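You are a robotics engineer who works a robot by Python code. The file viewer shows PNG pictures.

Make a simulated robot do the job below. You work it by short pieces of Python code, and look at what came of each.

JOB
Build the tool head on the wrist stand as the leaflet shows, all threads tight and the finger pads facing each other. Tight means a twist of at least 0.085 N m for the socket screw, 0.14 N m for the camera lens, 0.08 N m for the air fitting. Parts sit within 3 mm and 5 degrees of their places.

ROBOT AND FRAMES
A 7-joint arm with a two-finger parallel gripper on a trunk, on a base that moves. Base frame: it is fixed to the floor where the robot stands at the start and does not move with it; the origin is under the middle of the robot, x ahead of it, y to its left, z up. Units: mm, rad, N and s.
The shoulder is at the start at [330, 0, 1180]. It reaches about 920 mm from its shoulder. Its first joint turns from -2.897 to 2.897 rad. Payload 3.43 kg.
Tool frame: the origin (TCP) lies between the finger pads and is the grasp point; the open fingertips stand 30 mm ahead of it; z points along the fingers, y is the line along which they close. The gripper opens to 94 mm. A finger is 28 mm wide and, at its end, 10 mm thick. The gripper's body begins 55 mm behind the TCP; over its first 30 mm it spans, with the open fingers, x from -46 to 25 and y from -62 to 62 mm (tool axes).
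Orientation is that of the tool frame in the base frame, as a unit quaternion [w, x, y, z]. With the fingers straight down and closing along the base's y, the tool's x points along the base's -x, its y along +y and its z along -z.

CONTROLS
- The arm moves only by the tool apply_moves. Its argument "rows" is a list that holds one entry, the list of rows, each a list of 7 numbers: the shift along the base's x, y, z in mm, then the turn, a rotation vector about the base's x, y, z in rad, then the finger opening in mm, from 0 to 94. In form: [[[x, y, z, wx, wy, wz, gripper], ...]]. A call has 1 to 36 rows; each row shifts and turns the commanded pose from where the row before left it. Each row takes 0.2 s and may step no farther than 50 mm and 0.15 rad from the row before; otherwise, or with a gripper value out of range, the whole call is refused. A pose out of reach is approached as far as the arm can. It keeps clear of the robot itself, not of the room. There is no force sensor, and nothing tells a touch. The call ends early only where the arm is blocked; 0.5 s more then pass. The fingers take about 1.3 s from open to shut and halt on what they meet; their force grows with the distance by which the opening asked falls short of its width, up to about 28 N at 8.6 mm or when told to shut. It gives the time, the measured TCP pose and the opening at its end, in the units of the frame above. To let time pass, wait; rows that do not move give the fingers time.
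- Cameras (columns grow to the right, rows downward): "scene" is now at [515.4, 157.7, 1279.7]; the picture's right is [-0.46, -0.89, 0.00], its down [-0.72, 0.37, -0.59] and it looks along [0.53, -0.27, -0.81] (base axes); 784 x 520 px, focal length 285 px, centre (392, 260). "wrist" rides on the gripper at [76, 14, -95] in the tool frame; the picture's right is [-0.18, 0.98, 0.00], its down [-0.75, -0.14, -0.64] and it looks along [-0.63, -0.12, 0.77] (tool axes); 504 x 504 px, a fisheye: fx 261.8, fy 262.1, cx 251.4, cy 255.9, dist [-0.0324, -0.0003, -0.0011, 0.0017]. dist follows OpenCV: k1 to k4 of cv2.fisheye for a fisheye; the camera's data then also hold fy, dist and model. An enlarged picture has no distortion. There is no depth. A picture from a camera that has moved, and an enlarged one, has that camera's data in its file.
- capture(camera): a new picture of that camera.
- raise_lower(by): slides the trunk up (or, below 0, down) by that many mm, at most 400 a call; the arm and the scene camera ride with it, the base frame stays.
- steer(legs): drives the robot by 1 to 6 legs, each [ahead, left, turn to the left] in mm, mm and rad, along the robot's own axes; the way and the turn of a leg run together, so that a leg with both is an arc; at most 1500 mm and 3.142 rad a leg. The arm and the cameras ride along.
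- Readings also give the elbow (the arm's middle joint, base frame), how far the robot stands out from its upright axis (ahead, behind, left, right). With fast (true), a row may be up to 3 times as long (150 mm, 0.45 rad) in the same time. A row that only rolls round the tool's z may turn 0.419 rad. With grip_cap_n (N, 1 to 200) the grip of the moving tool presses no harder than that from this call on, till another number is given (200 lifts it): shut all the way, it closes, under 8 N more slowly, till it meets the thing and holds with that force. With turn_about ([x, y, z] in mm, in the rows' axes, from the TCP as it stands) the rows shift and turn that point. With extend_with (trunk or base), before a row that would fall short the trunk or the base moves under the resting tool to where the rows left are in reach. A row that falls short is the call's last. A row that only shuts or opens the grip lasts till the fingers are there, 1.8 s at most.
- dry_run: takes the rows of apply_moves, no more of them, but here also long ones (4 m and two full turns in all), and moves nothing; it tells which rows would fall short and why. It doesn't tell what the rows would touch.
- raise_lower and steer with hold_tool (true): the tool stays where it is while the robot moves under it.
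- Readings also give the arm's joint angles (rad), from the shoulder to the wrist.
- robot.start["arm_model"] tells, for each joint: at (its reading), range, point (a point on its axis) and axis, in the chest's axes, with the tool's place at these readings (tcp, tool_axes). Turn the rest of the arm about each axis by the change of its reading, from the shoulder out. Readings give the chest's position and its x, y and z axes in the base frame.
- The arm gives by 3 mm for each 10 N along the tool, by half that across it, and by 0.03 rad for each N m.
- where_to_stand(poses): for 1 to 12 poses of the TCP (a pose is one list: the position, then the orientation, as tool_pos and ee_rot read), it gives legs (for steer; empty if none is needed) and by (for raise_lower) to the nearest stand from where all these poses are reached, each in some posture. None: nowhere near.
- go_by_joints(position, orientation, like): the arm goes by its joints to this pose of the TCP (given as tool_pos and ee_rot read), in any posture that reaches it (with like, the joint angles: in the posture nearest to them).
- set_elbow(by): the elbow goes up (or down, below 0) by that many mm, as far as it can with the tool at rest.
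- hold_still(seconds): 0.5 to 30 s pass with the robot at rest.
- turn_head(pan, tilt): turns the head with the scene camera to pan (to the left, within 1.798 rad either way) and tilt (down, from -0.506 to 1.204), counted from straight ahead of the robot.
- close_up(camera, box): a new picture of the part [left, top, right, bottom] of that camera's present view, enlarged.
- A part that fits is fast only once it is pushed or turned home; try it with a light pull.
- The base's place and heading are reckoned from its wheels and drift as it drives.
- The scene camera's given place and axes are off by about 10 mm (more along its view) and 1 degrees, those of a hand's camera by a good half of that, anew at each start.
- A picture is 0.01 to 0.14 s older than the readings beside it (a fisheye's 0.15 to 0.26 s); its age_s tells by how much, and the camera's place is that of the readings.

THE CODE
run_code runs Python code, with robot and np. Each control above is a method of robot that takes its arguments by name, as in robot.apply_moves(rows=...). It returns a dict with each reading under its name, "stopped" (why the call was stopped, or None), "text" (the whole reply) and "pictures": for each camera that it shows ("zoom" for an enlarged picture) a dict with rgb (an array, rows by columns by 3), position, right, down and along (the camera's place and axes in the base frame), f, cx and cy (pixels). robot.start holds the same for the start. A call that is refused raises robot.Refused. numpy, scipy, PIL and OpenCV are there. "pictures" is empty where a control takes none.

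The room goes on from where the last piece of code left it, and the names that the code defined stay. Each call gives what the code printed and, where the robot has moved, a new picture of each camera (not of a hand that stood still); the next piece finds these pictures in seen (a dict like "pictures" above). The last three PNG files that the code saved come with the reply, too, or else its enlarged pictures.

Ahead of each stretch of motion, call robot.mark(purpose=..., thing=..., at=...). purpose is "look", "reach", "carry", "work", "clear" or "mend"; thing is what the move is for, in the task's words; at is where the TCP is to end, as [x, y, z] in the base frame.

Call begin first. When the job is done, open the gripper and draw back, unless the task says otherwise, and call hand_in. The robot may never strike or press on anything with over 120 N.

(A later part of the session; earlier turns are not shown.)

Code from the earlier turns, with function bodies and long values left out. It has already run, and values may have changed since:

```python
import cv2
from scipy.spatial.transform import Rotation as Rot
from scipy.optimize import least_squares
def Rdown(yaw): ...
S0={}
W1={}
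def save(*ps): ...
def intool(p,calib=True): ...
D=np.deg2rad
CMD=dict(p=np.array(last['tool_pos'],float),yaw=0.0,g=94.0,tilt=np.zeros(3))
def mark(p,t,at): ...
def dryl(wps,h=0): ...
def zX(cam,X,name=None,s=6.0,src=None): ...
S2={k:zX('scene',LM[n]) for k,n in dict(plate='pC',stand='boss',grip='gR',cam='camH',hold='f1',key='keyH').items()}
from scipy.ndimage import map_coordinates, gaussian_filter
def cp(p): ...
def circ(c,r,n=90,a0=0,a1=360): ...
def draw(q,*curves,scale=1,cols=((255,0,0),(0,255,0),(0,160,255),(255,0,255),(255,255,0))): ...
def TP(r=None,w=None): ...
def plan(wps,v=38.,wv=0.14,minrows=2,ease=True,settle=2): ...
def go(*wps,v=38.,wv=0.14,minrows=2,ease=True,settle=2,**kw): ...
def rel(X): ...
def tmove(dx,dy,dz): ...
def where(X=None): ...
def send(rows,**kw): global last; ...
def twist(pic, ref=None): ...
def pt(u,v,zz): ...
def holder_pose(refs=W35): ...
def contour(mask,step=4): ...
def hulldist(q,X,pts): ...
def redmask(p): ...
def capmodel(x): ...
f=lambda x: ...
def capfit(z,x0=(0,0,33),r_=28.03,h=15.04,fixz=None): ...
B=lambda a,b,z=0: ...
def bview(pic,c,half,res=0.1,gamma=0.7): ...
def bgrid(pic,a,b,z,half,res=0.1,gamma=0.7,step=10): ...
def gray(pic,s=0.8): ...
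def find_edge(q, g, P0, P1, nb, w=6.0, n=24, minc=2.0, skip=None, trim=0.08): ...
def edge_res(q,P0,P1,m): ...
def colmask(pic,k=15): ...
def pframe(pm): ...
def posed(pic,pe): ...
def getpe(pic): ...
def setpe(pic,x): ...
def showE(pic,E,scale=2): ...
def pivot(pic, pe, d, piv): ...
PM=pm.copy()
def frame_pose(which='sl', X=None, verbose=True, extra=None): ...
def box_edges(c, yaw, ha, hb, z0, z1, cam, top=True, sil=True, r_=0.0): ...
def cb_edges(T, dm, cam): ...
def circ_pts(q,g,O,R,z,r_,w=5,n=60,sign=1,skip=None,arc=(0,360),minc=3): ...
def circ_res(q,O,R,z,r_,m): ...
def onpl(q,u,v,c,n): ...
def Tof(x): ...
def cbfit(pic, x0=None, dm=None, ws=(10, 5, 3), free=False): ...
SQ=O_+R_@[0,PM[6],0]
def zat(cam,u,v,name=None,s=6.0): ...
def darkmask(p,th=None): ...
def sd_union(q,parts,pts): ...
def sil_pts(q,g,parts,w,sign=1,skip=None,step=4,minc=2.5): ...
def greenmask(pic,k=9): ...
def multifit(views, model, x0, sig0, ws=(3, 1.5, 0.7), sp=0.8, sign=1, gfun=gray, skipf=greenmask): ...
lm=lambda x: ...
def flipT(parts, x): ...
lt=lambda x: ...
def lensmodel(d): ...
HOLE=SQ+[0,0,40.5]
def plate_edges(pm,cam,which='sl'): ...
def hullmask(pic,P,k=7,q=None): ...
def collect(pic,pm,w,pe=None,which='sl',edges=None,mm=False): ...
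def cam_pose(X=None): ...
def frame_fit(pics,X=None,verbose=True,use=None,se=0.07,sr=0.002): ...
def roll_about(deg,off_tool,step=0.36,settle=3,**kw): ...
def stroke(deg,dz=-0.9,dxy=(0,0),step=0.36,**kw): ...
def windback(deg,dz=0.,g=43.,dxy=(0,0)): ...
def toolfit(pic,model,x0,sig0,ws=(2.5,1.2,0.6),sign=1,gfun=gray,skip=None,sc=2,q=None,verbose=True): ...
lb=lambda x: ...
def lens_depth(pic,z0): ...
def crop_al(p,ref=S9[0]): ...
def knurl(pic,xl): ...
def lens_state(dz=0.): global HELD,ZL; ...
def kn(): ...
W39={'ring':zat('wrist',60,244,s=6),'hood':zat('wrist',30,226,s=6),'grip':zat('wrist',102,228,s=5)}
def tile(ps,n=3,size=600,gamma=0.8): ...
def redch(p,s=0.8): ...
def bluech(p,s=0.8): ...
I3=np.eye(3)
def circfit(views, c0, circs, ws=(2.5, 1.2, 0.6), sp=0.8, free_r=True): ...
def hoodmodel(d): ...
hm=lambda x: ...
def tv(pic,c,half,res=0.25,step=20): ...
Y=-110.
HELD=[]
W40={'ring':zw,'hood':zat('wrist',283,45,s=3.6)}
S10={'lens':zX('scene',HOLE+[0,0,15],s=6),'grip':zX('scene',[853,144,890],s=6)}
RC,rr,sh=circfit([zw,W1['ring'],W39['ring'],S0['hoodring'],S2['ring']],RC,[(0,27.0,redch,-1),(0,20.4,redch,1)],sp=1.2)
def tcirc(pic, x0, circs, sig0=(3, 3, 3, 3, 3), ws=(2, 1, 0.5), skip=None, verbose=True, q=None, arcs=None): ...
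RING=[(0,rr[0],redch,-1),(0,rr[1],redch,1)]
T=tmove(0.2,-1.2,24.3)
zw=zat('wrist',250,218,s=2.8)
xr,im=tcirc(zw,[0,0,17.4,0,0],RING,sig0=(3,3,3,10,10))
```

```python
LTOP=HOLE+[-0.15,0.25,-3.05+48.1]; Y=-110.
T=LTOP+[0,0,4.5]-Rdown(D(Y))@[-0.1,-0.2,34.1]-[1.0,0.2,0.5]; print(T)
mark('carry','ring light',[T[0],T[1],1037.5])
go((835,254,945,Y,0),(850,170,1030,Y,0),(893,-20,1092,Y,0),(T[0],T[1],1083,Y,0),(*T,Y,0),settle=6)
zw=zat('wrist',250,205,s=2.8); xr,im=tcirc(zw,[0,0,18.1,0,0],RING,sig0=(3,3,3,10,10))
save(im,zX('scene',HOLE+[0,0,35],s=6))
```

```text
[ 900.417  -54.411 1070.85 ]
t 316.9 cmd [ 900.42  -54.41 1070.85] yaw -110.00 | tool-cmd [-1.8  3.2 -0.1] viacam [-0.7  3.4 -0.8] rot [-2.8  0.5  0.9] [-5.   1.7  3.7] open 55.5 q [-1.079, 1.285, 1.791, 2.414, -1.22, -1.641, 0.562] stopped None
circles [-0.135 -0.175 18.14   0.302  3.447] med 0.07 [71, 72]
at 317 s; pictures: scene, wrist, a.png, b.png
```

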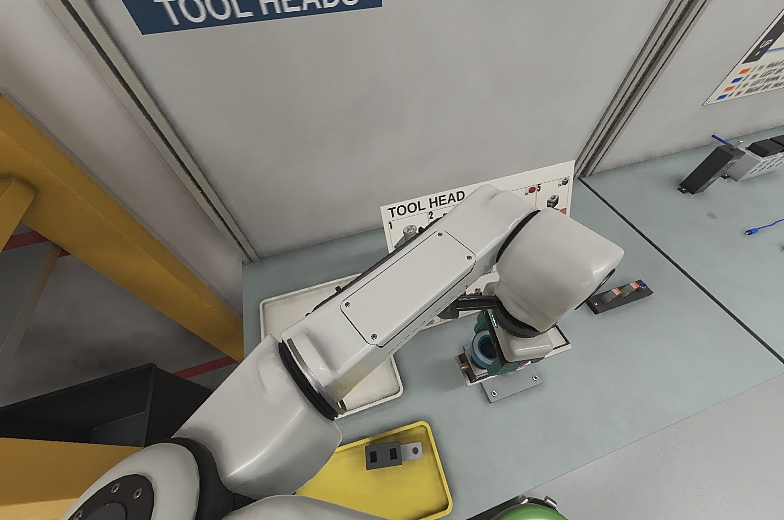

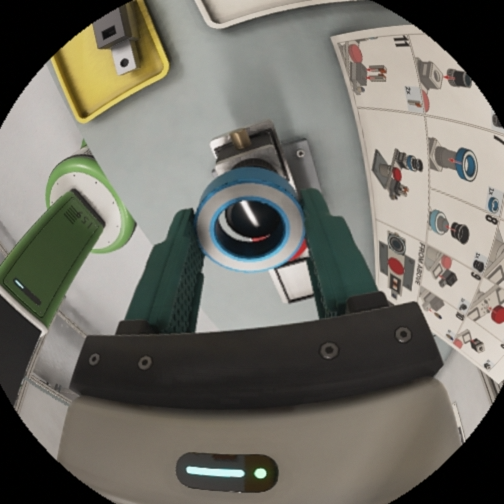

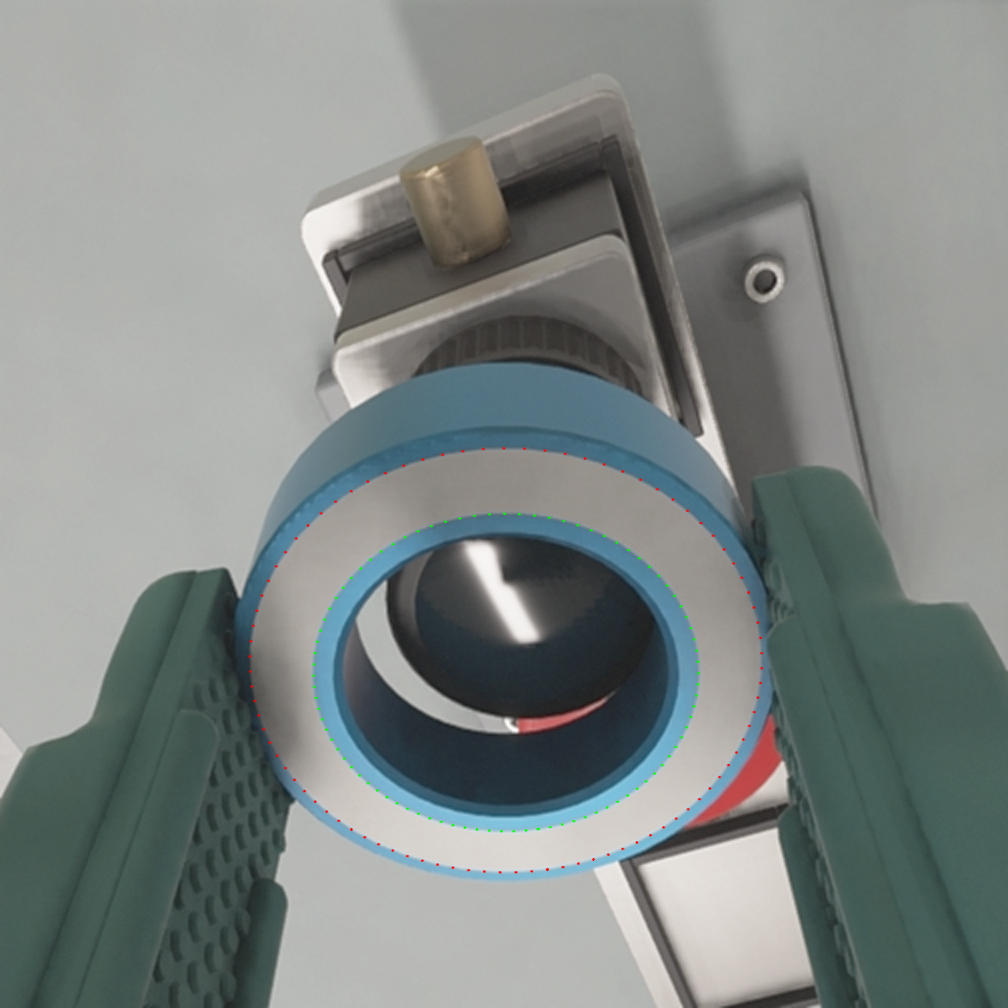

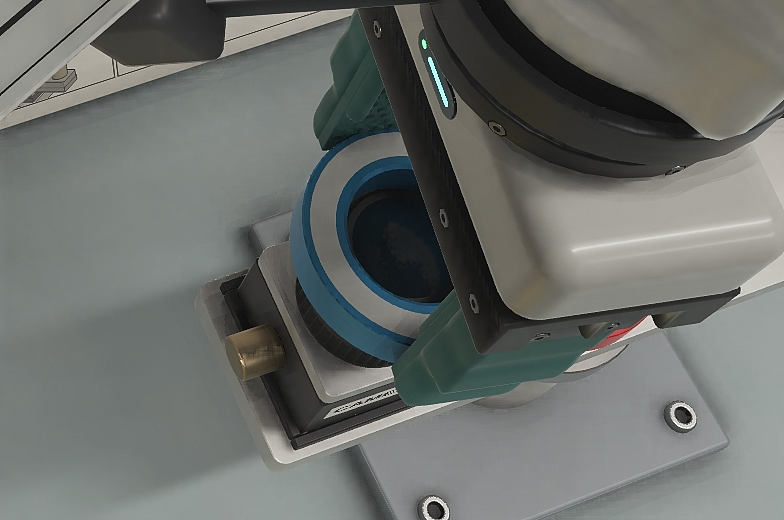

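```python
go((*(CMD['p']+[0.3,-0.3,-1.5]),Y,0),settle=6)
def ringparts(x): return [np.vstack([circ([0,0,0],28.6),circ([0,0,16],28.6)])*[-1,1,-1]+[x[0],x[1],x[2]+16]]
def ring_lens():
    global HELD
    zw=zat('wrist',250,205,s=3.2); xr,im=tcirc(zw,[0,0,18.1,0,0],RING,sig0=(3,3,3,10,10)); HELD=ringparts(xr)
    setpe(seen['wrist'],np.zeros(6)); zc=zX('wrist',SQ+[0,0,25],s=5); zl=zX('wrist',B(0,-75,2),s=6)
    ims=frame_fit([(zc,'s',(4,5,6,7)),(zc,'c',None),(zl,'l',None)],X=LTOP)
    qt=intool(zw); out=hullmask(zw,HELD,9); a=hullmask(zw,[circ([0,0,0],16.8)+[xr[0],xr[1],xr[2]+1]],1); b=hullmask(zw,[circ([0,0,0],16.6)+[xr[0],xr[1],xr[2]+15.5]],1)
    sk=(out&~(a&b))|greenmask(zw,11)
    x0=np.r_[rel(LTOP-[0,0,48.1]),0,0]; xl,im2=toolfit(zw,lt,x0,[1.5,1.5,0.4,1.5,1.5],ws=(1.5,0.8,0.5),skip=sk,gfun=lambda p:gaussian_filter(np.sqrt(p['rgb'].max(2)/255)*255,0.8))
    print('lens top - ring bottom',xl[:3]-[0,0,48.1]-xr[:3]-[0,0,16]); return im2,np.hstack(ims)
save(*ring_lens())
```

```text
t 318.6 cmd [ 900.72  -54.71 1069.35] yaw -110.00 | tool-cmd [ 0.2  1.5 -1.2] viacam [ 1.2  1.6 -0.9] rot [-2.8  0.5  0.9] [-2.2 -0.3  3. ] open 55.5 q [-1.072, 1.281, 1.792, 2.405, -1.215, -1.639, 0.562] stopped None
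circles [-0.139 -0.18  18.153  0.362  3.243] med 0.12 [72, 72]
[('s', 4, 16, 0.05), ('s', 6, 20, 0.02), ('c', 0, 23, -0.08), ('c', 3, 18, -0.03), ('c', 9, 21, 0.23), ('l', 1, 30, 0.01), ('l', 2, 30, 0.0), ('l', 3, 29, -0.02), ('l', 6, 7, -0.01), ('l', 7, 27, 0.01)]
true-cmd [ 0.781  1.171 -2.012] rot [-3.274  0.876  1.927] ('in tool', array([-0.642, -0.059, 34.59 ]))
fit [-1.311 -0.777 83.206 -0.065 -0.471] med 0.14 74
lens top - ring bottom [-1.172 -0.597  0.953]
at 319 s; pictures: scene, wrist, a.png, b.png
```

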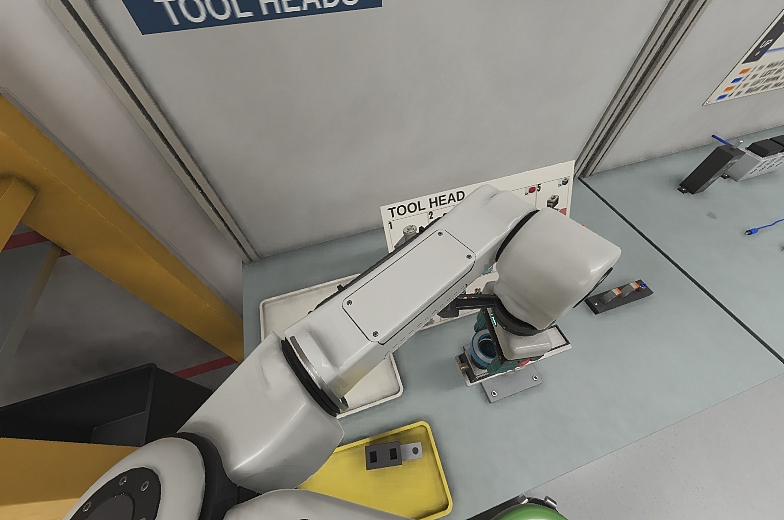

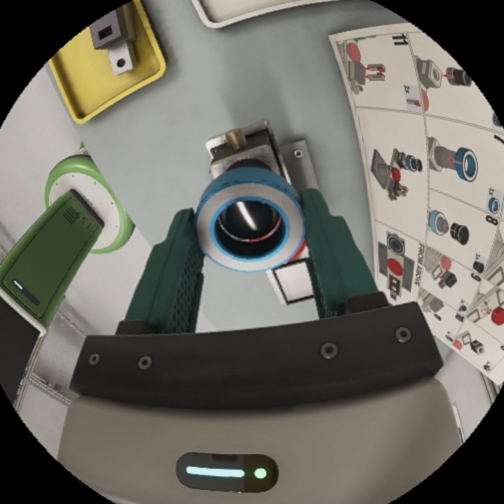

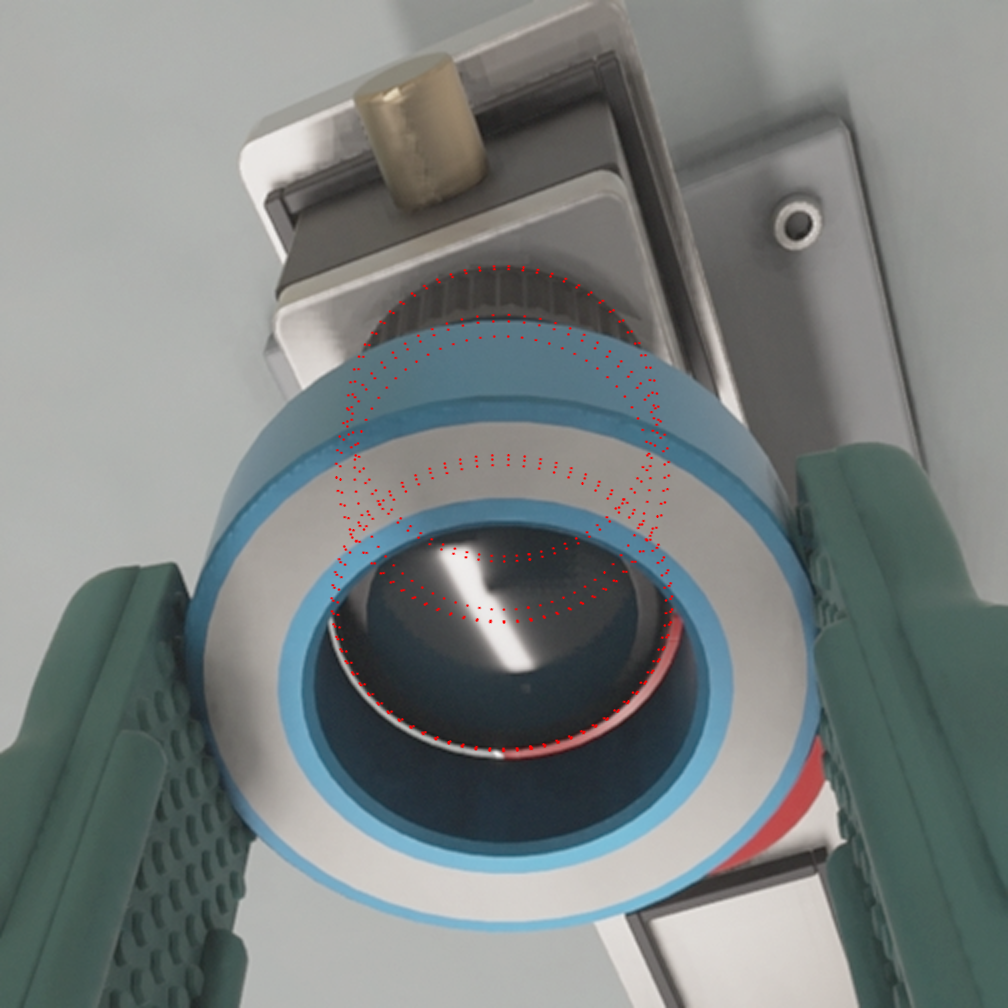

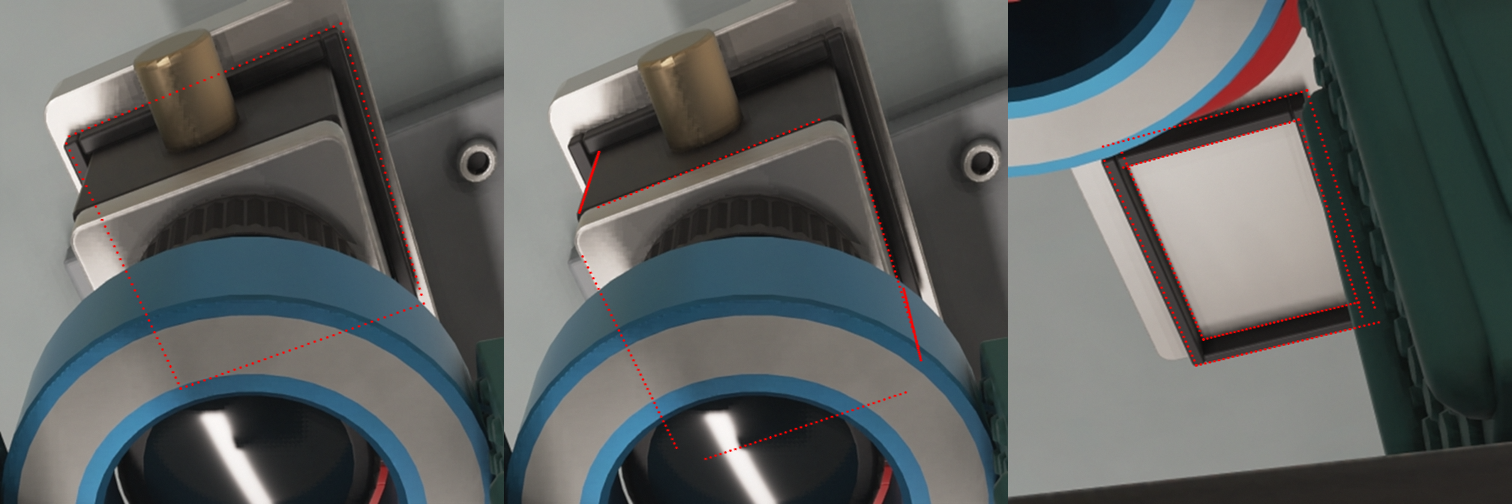

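```python
go((*tmove(-0.45,-0.75,0.8),Y,0),settle=4)
save(ring_lens()[0])
```

```text
t 319.9 cmd [ 899.86  -54.88 1068.55] yaw -110.00 | tool-cmd [0.  0.5 0.5] viacam [ 0.9  2.  -0.9] rot [-2.8  0.5  0.9] [-2.1  1.1  2.2] open 55.5 q [-1.072, 1.279, 1.794, 2.407, -1.215, -1.641, 0.559] stopped None
circles [-0.137 -0.179 18.151  0.433  3.277] med 0.12 [72, 72]
[('s', 4, 14, 0.07), ('s', 6, 16, 0.01), ('c', 0, 26, -0.09), ('c', 3, 19, -0.08), ('c', 9, 21, 0.14), ('l', 1, 30, 0.01), ('l', 2, 30, -0.02), ('l', 3, 28, -0.01), ('l', 6, 7, -0.07), ('l', 7, 26, 0.03)]
true-cmd [ 0.867  1.01  -1.176] rot [-2.63   2.147  1.21 ] ('in tool', array([-0.076,  0.606, 34.624]))
fit [-0.778  0.123 83.317  0.025 -0.548] med 0.15 92
lens top - ring bottom [-0.642  0.302  1.065]
at 320 s; pictures: scene, wrist, a.png
```

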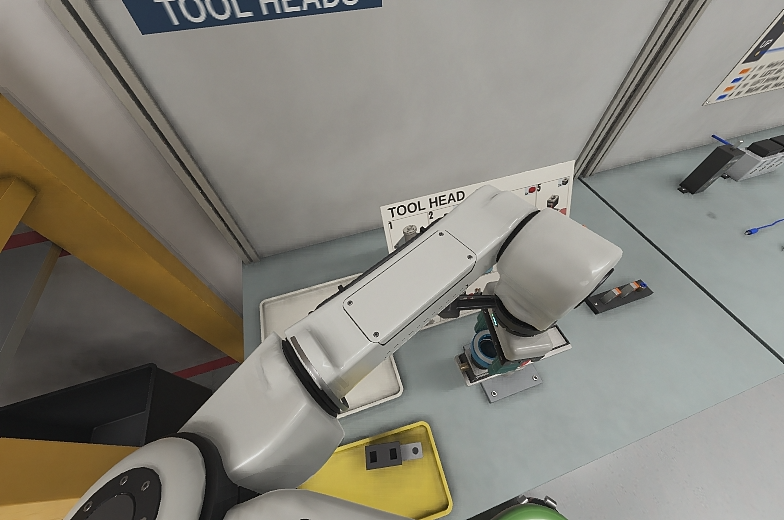

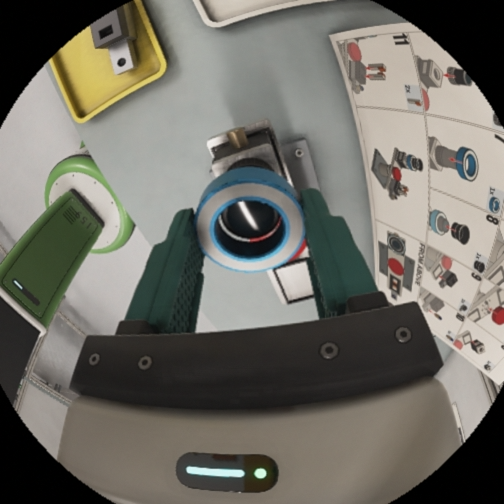

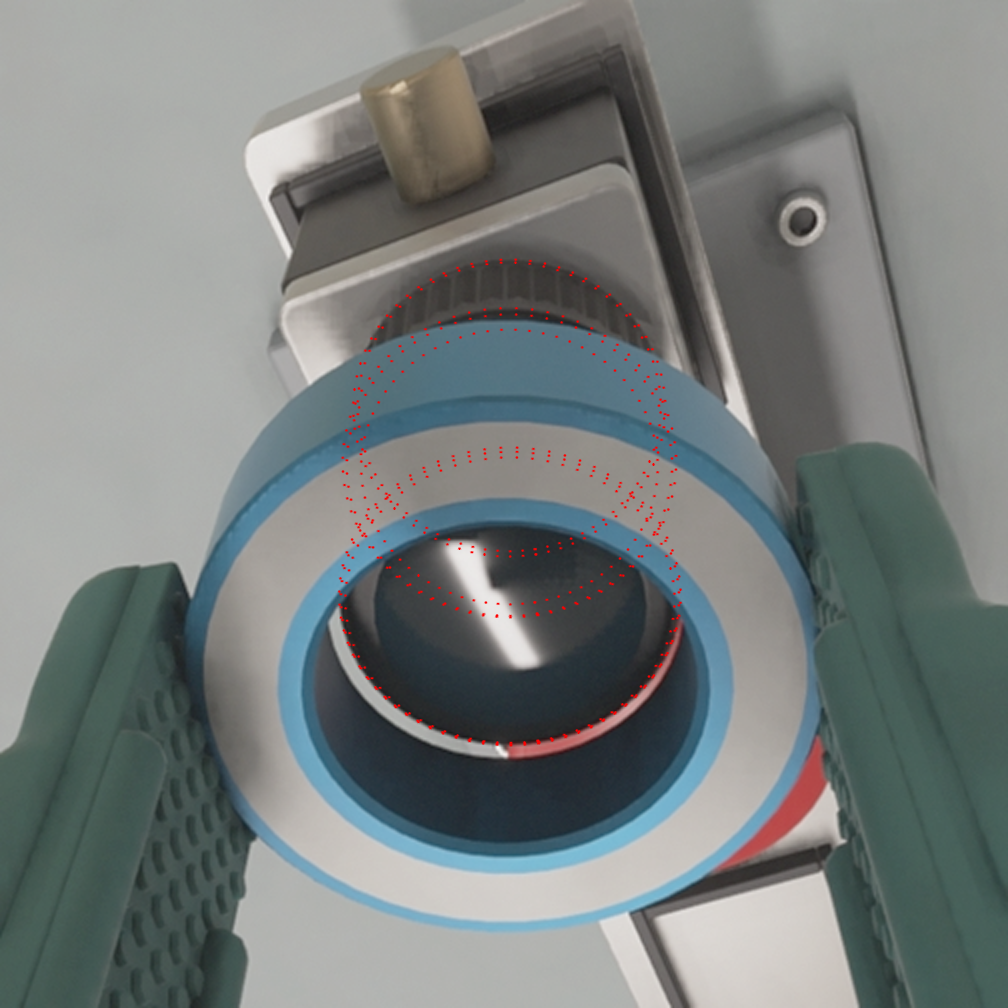

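```python
mark('work','ring light',tmove(0,0,31))
d=tmove(-0.3,0.3,0)-CMD['p']
r=send([[float(d[0]),float(d[1]),-0.7,0,0,0,0.],[0,0,-1.3,0,0,0,0.],[0,0,-2.2,0,0,0,0.],[0,0,-2.8,0,0,0,0.],[0,0,0,0,0,0,0.]])
lag=r['tool_pos'][2]-CMD['p'][2]
zw=zat('wrist',250,205,s=3.2); xr,im=tcirc(zw,[0,0,18.1,0,0],RING,sig0=(3,3,3,10,10))
if lag<2.0 and abs(xr[2]-18.15)<0.7:
    go((*(CMD['p']+[0.1,0.3,-24.5]),Y,0),v=5,settle=4)
    zw=zat('wrist',250,205,s=3.2); xr,im=tcirc(zw,[0,0,18.1,0,0],RING,sig0=(3,3,3,10,10)); HELD=ringparts(xr)
    zc=zX('wrist',SQ+[0,0,25],s=4.5); zl=zX('wrist',B(0,-75,2),s=6)
    ims=frame_fit([(zc,'s',(4,5,6,7)),(zc,'c',None),(zl,'l',None)],X=LTOP)
    p,R=TP(); print('ring top',p+R@xr[:3],'collar top',LTOP[2]-48.1+18.7)
save(im,zX('scene',HOLE+[0,0,25],s=6))
```

```text
t 321.0 cmd [ 900.04  -55.26 1061.55] yaw -110.00 | tool-cmd [-0.2  1.5  0.5] viacam [0.3 1.2 0.1] rot [-1.1  1.6  0.9] [-3.4  1.8  2. ] open 55.5 q [-1.073, 1.272, 1.812, 2.4, -1.196, -1.632, 0.565] stopped None
circles [-0.138 -0.176 18.163  0.331  3.257] med 0.12 [72, 72]
t 323.3 cmd [ 900.14  -54.96 1037.05] yaw -110.00 | tool-cmd [0.2 1.  3.8] viacam [ 1.  -0.1  2.3] rot [-2.8  0.5  0.9] [-3.9  2.6  5.1] open 55.5 q [-1.086, 1.248, 1.871, 2.374, -1.136, -1.602, 0.585] stopped None
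circles [-0.153 -0.186 18.169  0.56   2.93 ] med 0.17 [70, 48]
[('s', 4, 18, 0.14), ('s', 6, 18, 0.02), ('c', 0, 30, -0.08), ('c', 3, 7, 0.04), ('c', 9, 23, 0.15), ('l', 2, 30, -0.03), ('l', 3, 29, -0.02), ('l', 5, 30, -0.03), ('l', 6, 3, -0.14), ('l', 7, 27, 0.05)]
true-cmd [0.655 0.542 1.488] rot [-4.398  2.381  6.55 ] ('in tool', array([0.336, 0.321, 5.786]))
ring top [ 900.523  -54.581 1020.37 ] collar top 1003.35
at 323 s; pictures: scene, wrist, a.png, b.png
```

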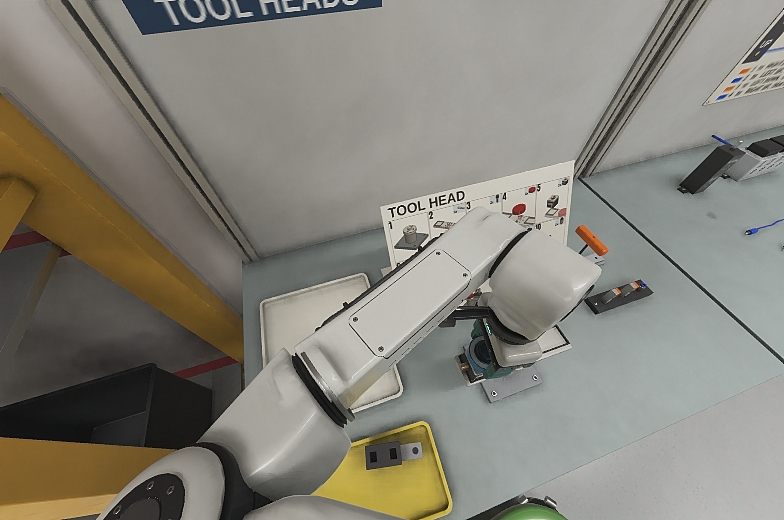

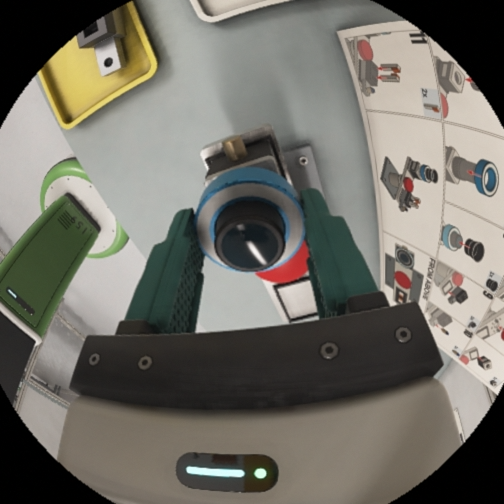

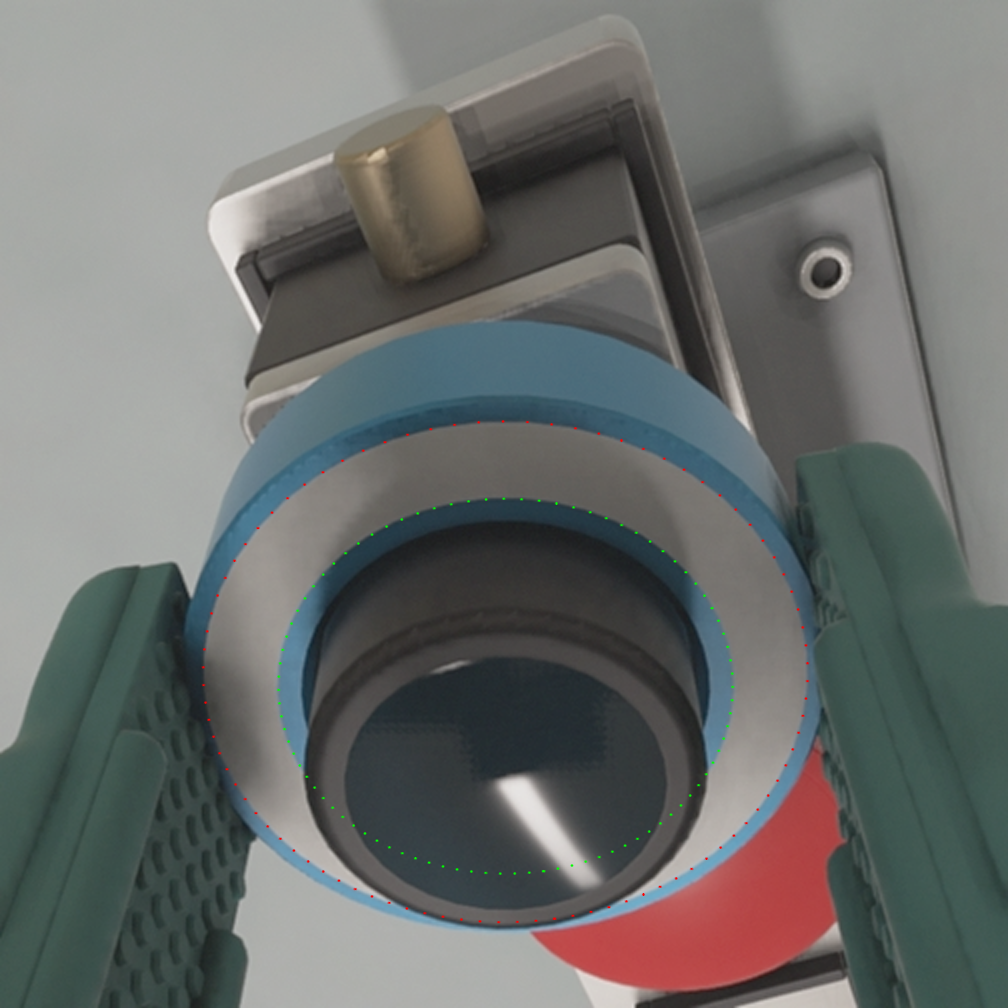

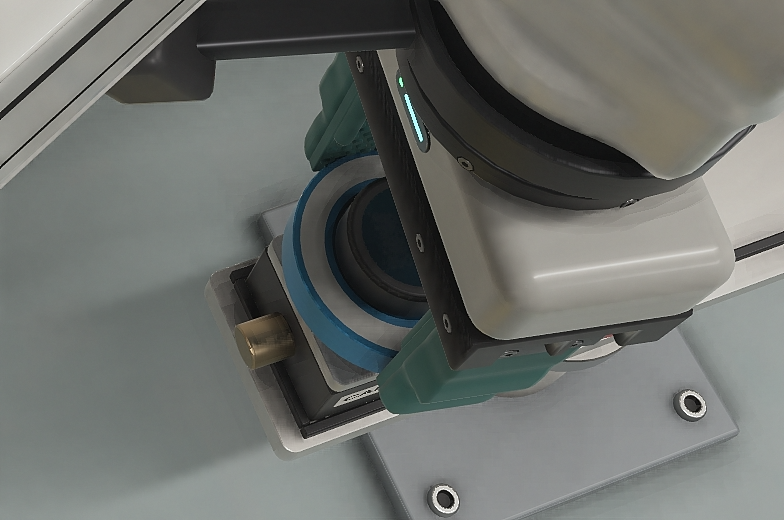

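```python
def ring_state():
    global HELD
    zw=zat('wrist',250,205,s=3.2); xr,im=tcirc(zw,[0,0,18.1,0,0],RING,sig0=(3,3,3,10,10)); HELD=ringparts(xr)
    zc=zX('wrist',SQ+[0,0,25],s=4.5); zl=zX('wrist',B(0,-75,2),s=6)
    ims=frame_fit([(zc,'s',(4,5,6,7)),(zc,'c',None),(zl,'l',None)],verbose=False); where(LTOP)
    p,R=TP(); print('ring top',p+R@xr[:3]); return im
send([[0,0,-1.7,0,0,0,0.],[0,0,-1.7,0,0,0,0.]]+[[0,0,0,0,0,0,0.]]*3); ring_state()
send([[0,0,3.0,0,0,0,0.],[0,0,3.4,0,0,0,0.]]+[[0,0,0,0,0,0,0.]]*4); im=ring_state()
save(im,zX('scene',HOLE+[0,0,25],s=6))
```

```text
t 324.4 cmd [ 900.14  -54.96 1033.65] yaw -110.00 | tool-cmd [-0.1  0.2  4.6] viacam [1.  1.3 4.9] rot [-3.9  2.1  3.7] [-6.4  1.7  3.1] open 55.5 q [-1.089, 1.246, 1.874, 2.372, -1.134, -1.597, 0.59] stopped None
circles [-0.149 -0.18  18.157  0.385  2.776] med 0.18 [62, 48]
true-cmd [0.557 0.769 3.647] rot [-6.743  2.122  1.841] ('in tool', array([0.161, 0.483, 4.546]))
ring top [ 900.436  -54.394 1019.142]
t 325.7 cmd [ 900.14  -54.96 1040.05] yaw -110.00 | tool-cmd [ 1.6  1.3 -1.2] viacam [1.7 1.3 0.6] rot [-6.2  5.4  6.4] [-6.9  3.7  4.6] open 55.5 q [-1.091, 1.25, 1.869, 2.372, -1.141, -1.599, 0.59] stopped None
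circles [-0.149 -0.181 18.16   0.365  2.731] med 0.18 [62, 47]
true-cmd [ 1.09   1.573 -0.751] rot [-7.232  3.531  4.666] ('in tool', array([-0.756,  0.261,  6.555]))
ring top [ 900.943  -53.599 1021.141]
at 326 s; pictures: scene, wrist, a.png, b.png
```

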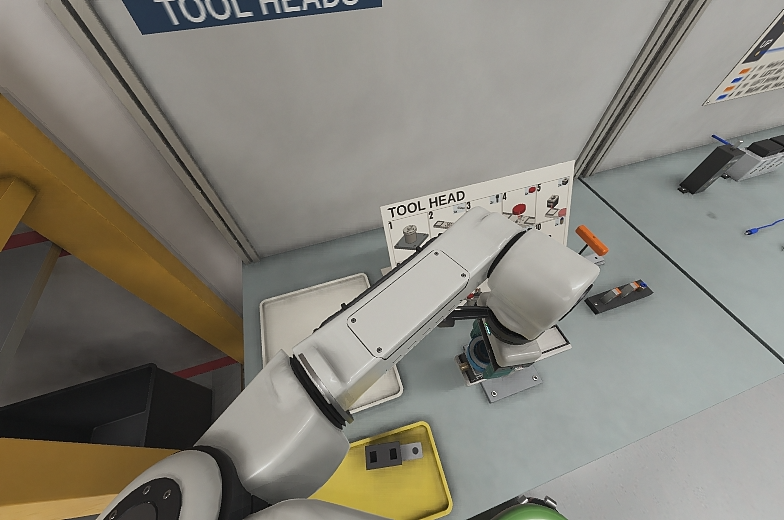

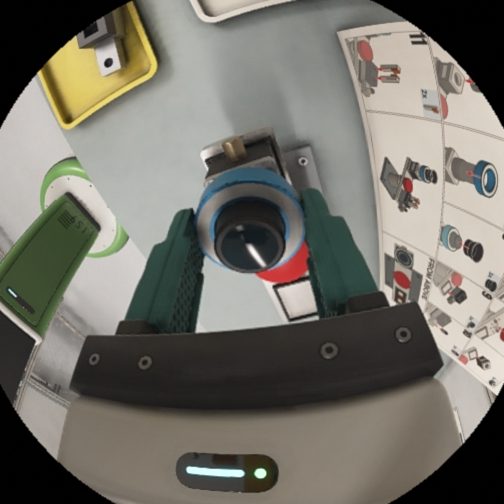

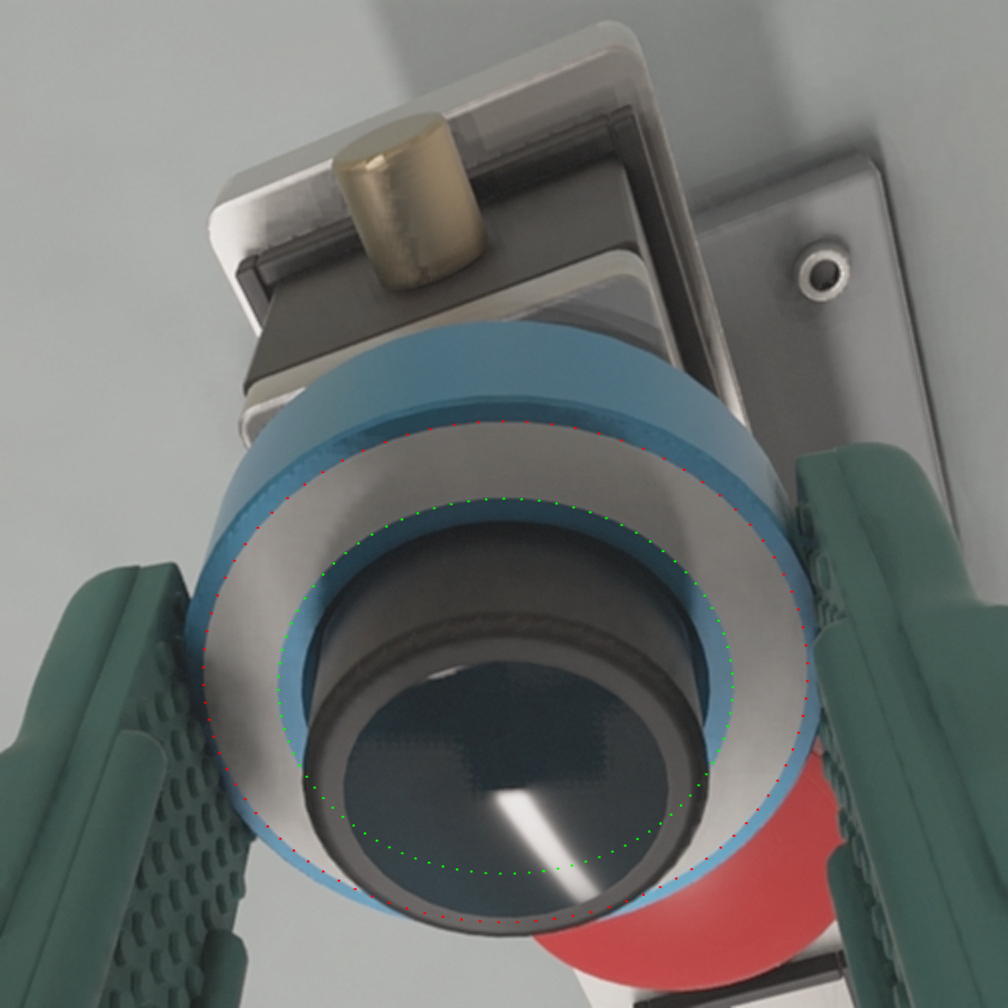

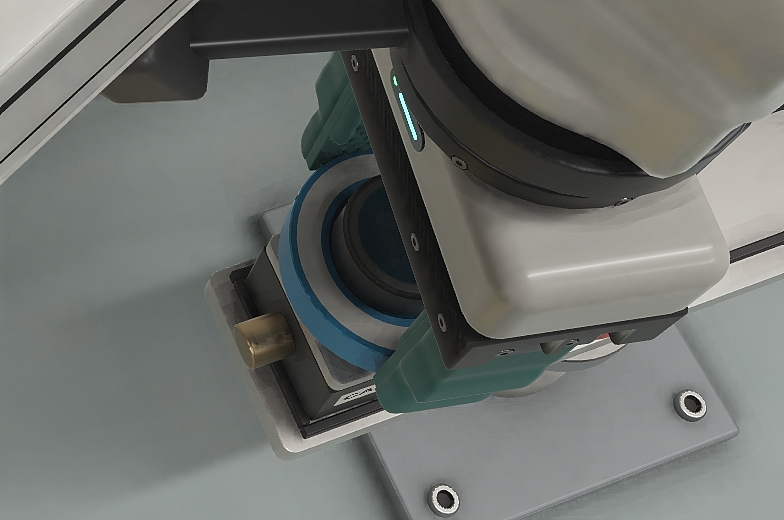

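```python
zc=zX('wrist',SQ+[0,0,25],s=5); zl=zX('wrist',B(0,-75,2),s=6)
ims=frame_fit([(zc,'s',(4,5,6,7)),(zl,'l',None)],X=LTOP)
ims2=showE(zc,[e for e in plate_edges(PM,cp(zc)['position'],'c') if e[0][2]<1150]+plate_edges(PM,cp(zc)['position'],'s')[4:],2)
zw=zat('wrist',250,215,s=3.2)
mx=lambda p:gaussian_filter(np.sqrt(p['rgb'].max(2)/255)*255,0.8)
xt,im=tcirc(zw,[-0.1,-0.1,5,0,0],[(-0.5,16.85,mx,1,(-80,80)),(0,14.0,gray,1)],sig0=(1,1,2,1,1),ws=(1.2,0.7,0.5))
sc=zX('scene',HOLE+[0,0,15],s=6)
def crop2(p,box=(190,220,450,460),k=3.2):
    return (np.clip(cv2.resize(p['rgb'][box[1]:box[3],box[0]:box[2]],None,fx=k,fy=k,interpolation=cv2.INTER_CUBIC)/255,0,1)**0.6*255).astype(np.uint8)
save(ims2,im,np.hstack([crop2(S10['lens']),crop2(sc)]))
```

```text
[('s', 4, 22, -0.0), ('s', 6, 19, 0.03), ('l', 2, 30, -0.08), ('l', 3, 30, -0.0), ('l', 5, 30, -0.0), ('l', 6, 3, -0.17), ('l', 7, 28, 0.09)]
true-cmd [2.452 2.663 0.812] rot [-4.924  2.909  4.176] ('in tool', array([-2.249, -0.649,  8.126]))
circles [-2.32  -0.503  7.206  0.042  0.087] med 0.47 [70, 67]
at 326 s; pictures: a.png, b.png, c.png
```

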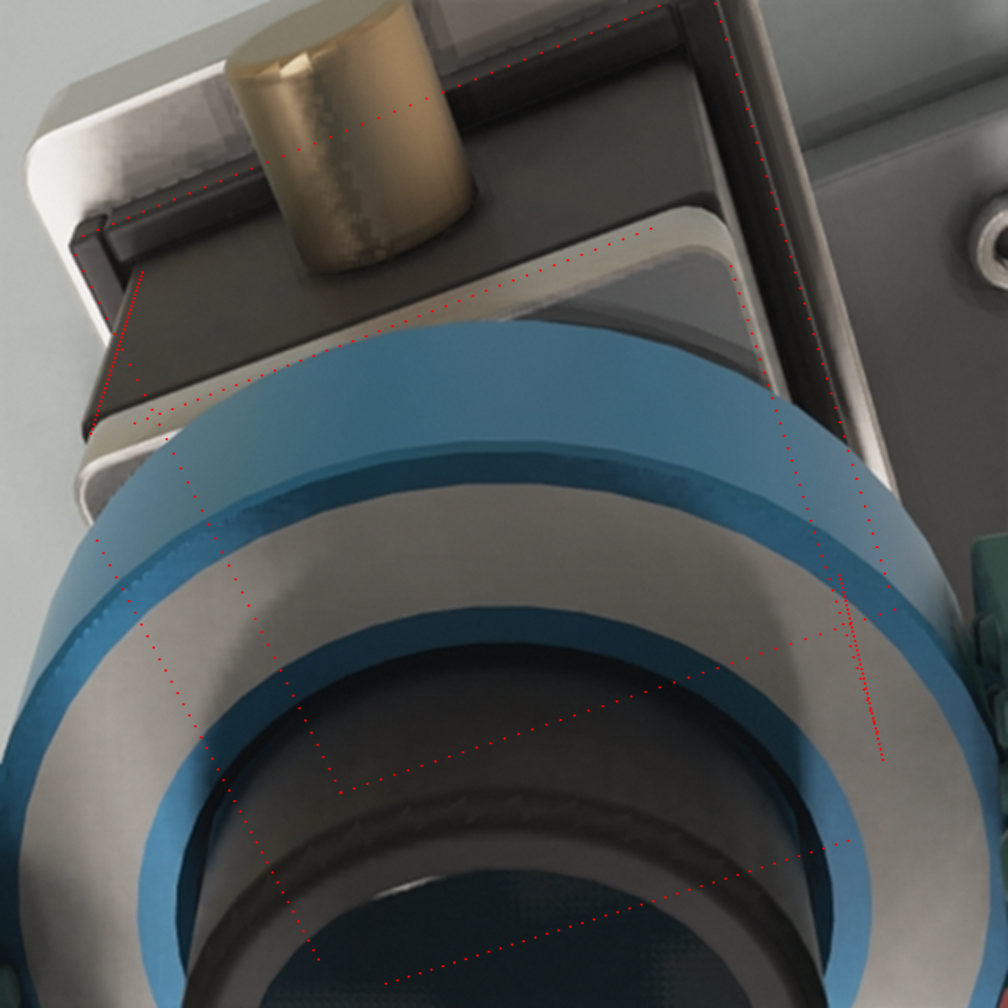

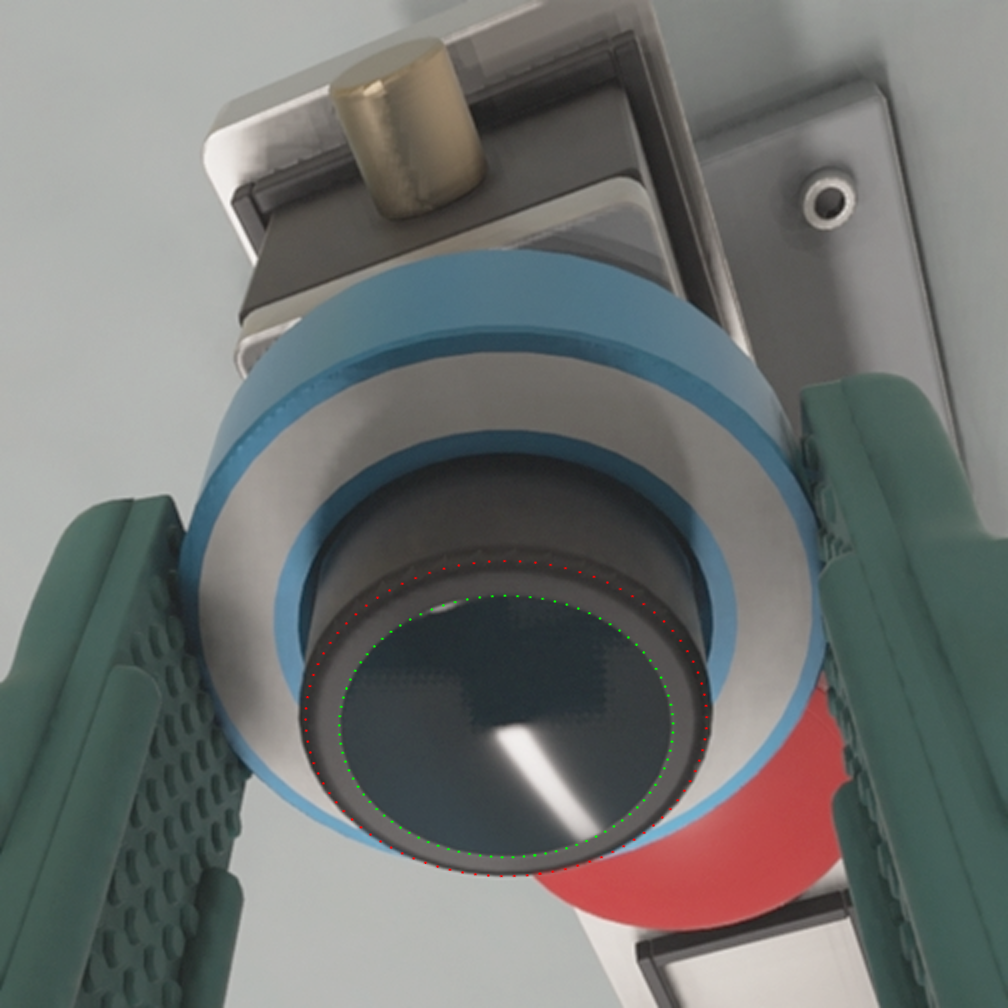

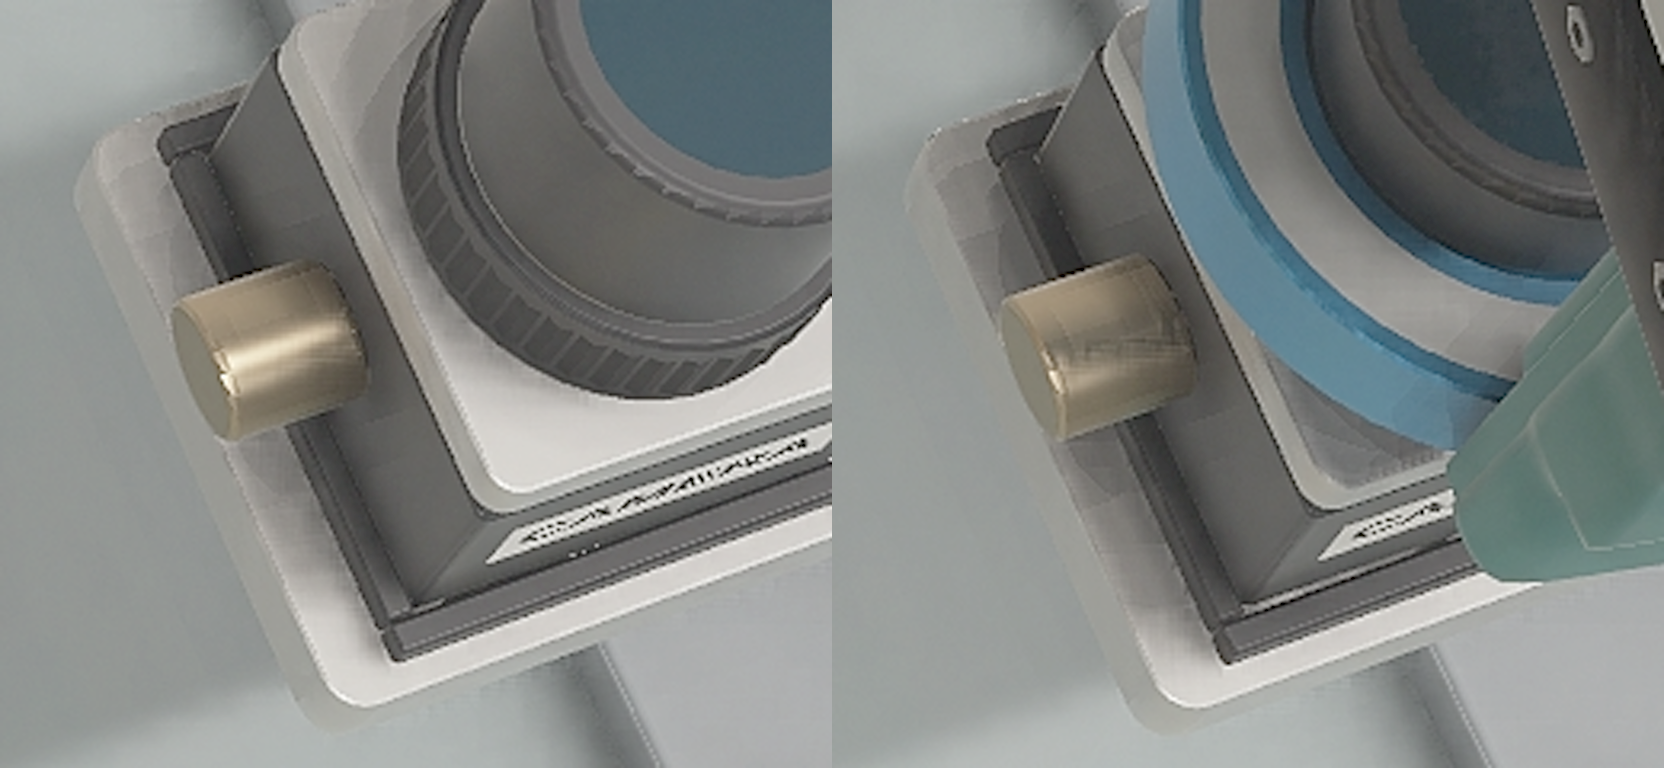

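```python
mark('mend','camera body',CMD['p']-[0,0,3])
send([[0.1,0,-3.0,0,0,0,0.],[0.1,0,-2.5,0,0,0,0.],[0,0,-2.0,0,0,0,0.]]+[[0,0,0,0,0,0,0.]]*4); ring_state()
zc=zX('wrist',SQ+[0,0,25],s=5); zl=zX('wrist',B(0,-75,2),s=6)
ims2=showE(zc,[e for e in plate_edges(PM,cp(zc)['position'],'c') if e[0][2]<1150]+plate_edges(PM,cp(zc)['position'],'s')[4:],2)
sc2=zX('scene',HOLE+[0,0,15],s=6)
save(ims2,np.hstack([crop2(S10['lens']),crop2(sc2)]))
```

```text
t 327.2 cmd [ 900.34  -54.96 1032.55] yaw -110.00 | tool-cmd [0.4 1.7 5. ] viacam [0.8 0.6 5.8] rot [-2.8  0.5  3.7] [-3.8  2.4  5.2] open 55.5 q [-1.087, 1.246, 1.874, 2.372, -1.133, -1.599, 0.588] stopped None
circles [-0.145 -0.177 18.15   0.324  2.745] med 0.18 [61, 48]
true-cmd [0.418 0.704 4.808] rot [-4.781  2.729  3.324] ('in tool', array([0.194, 0.411, 4.606]))
ring top [ 900.49   -54.421 1019.209]
at 327 s; pictures: scene, wrist, a.png, b.png
```

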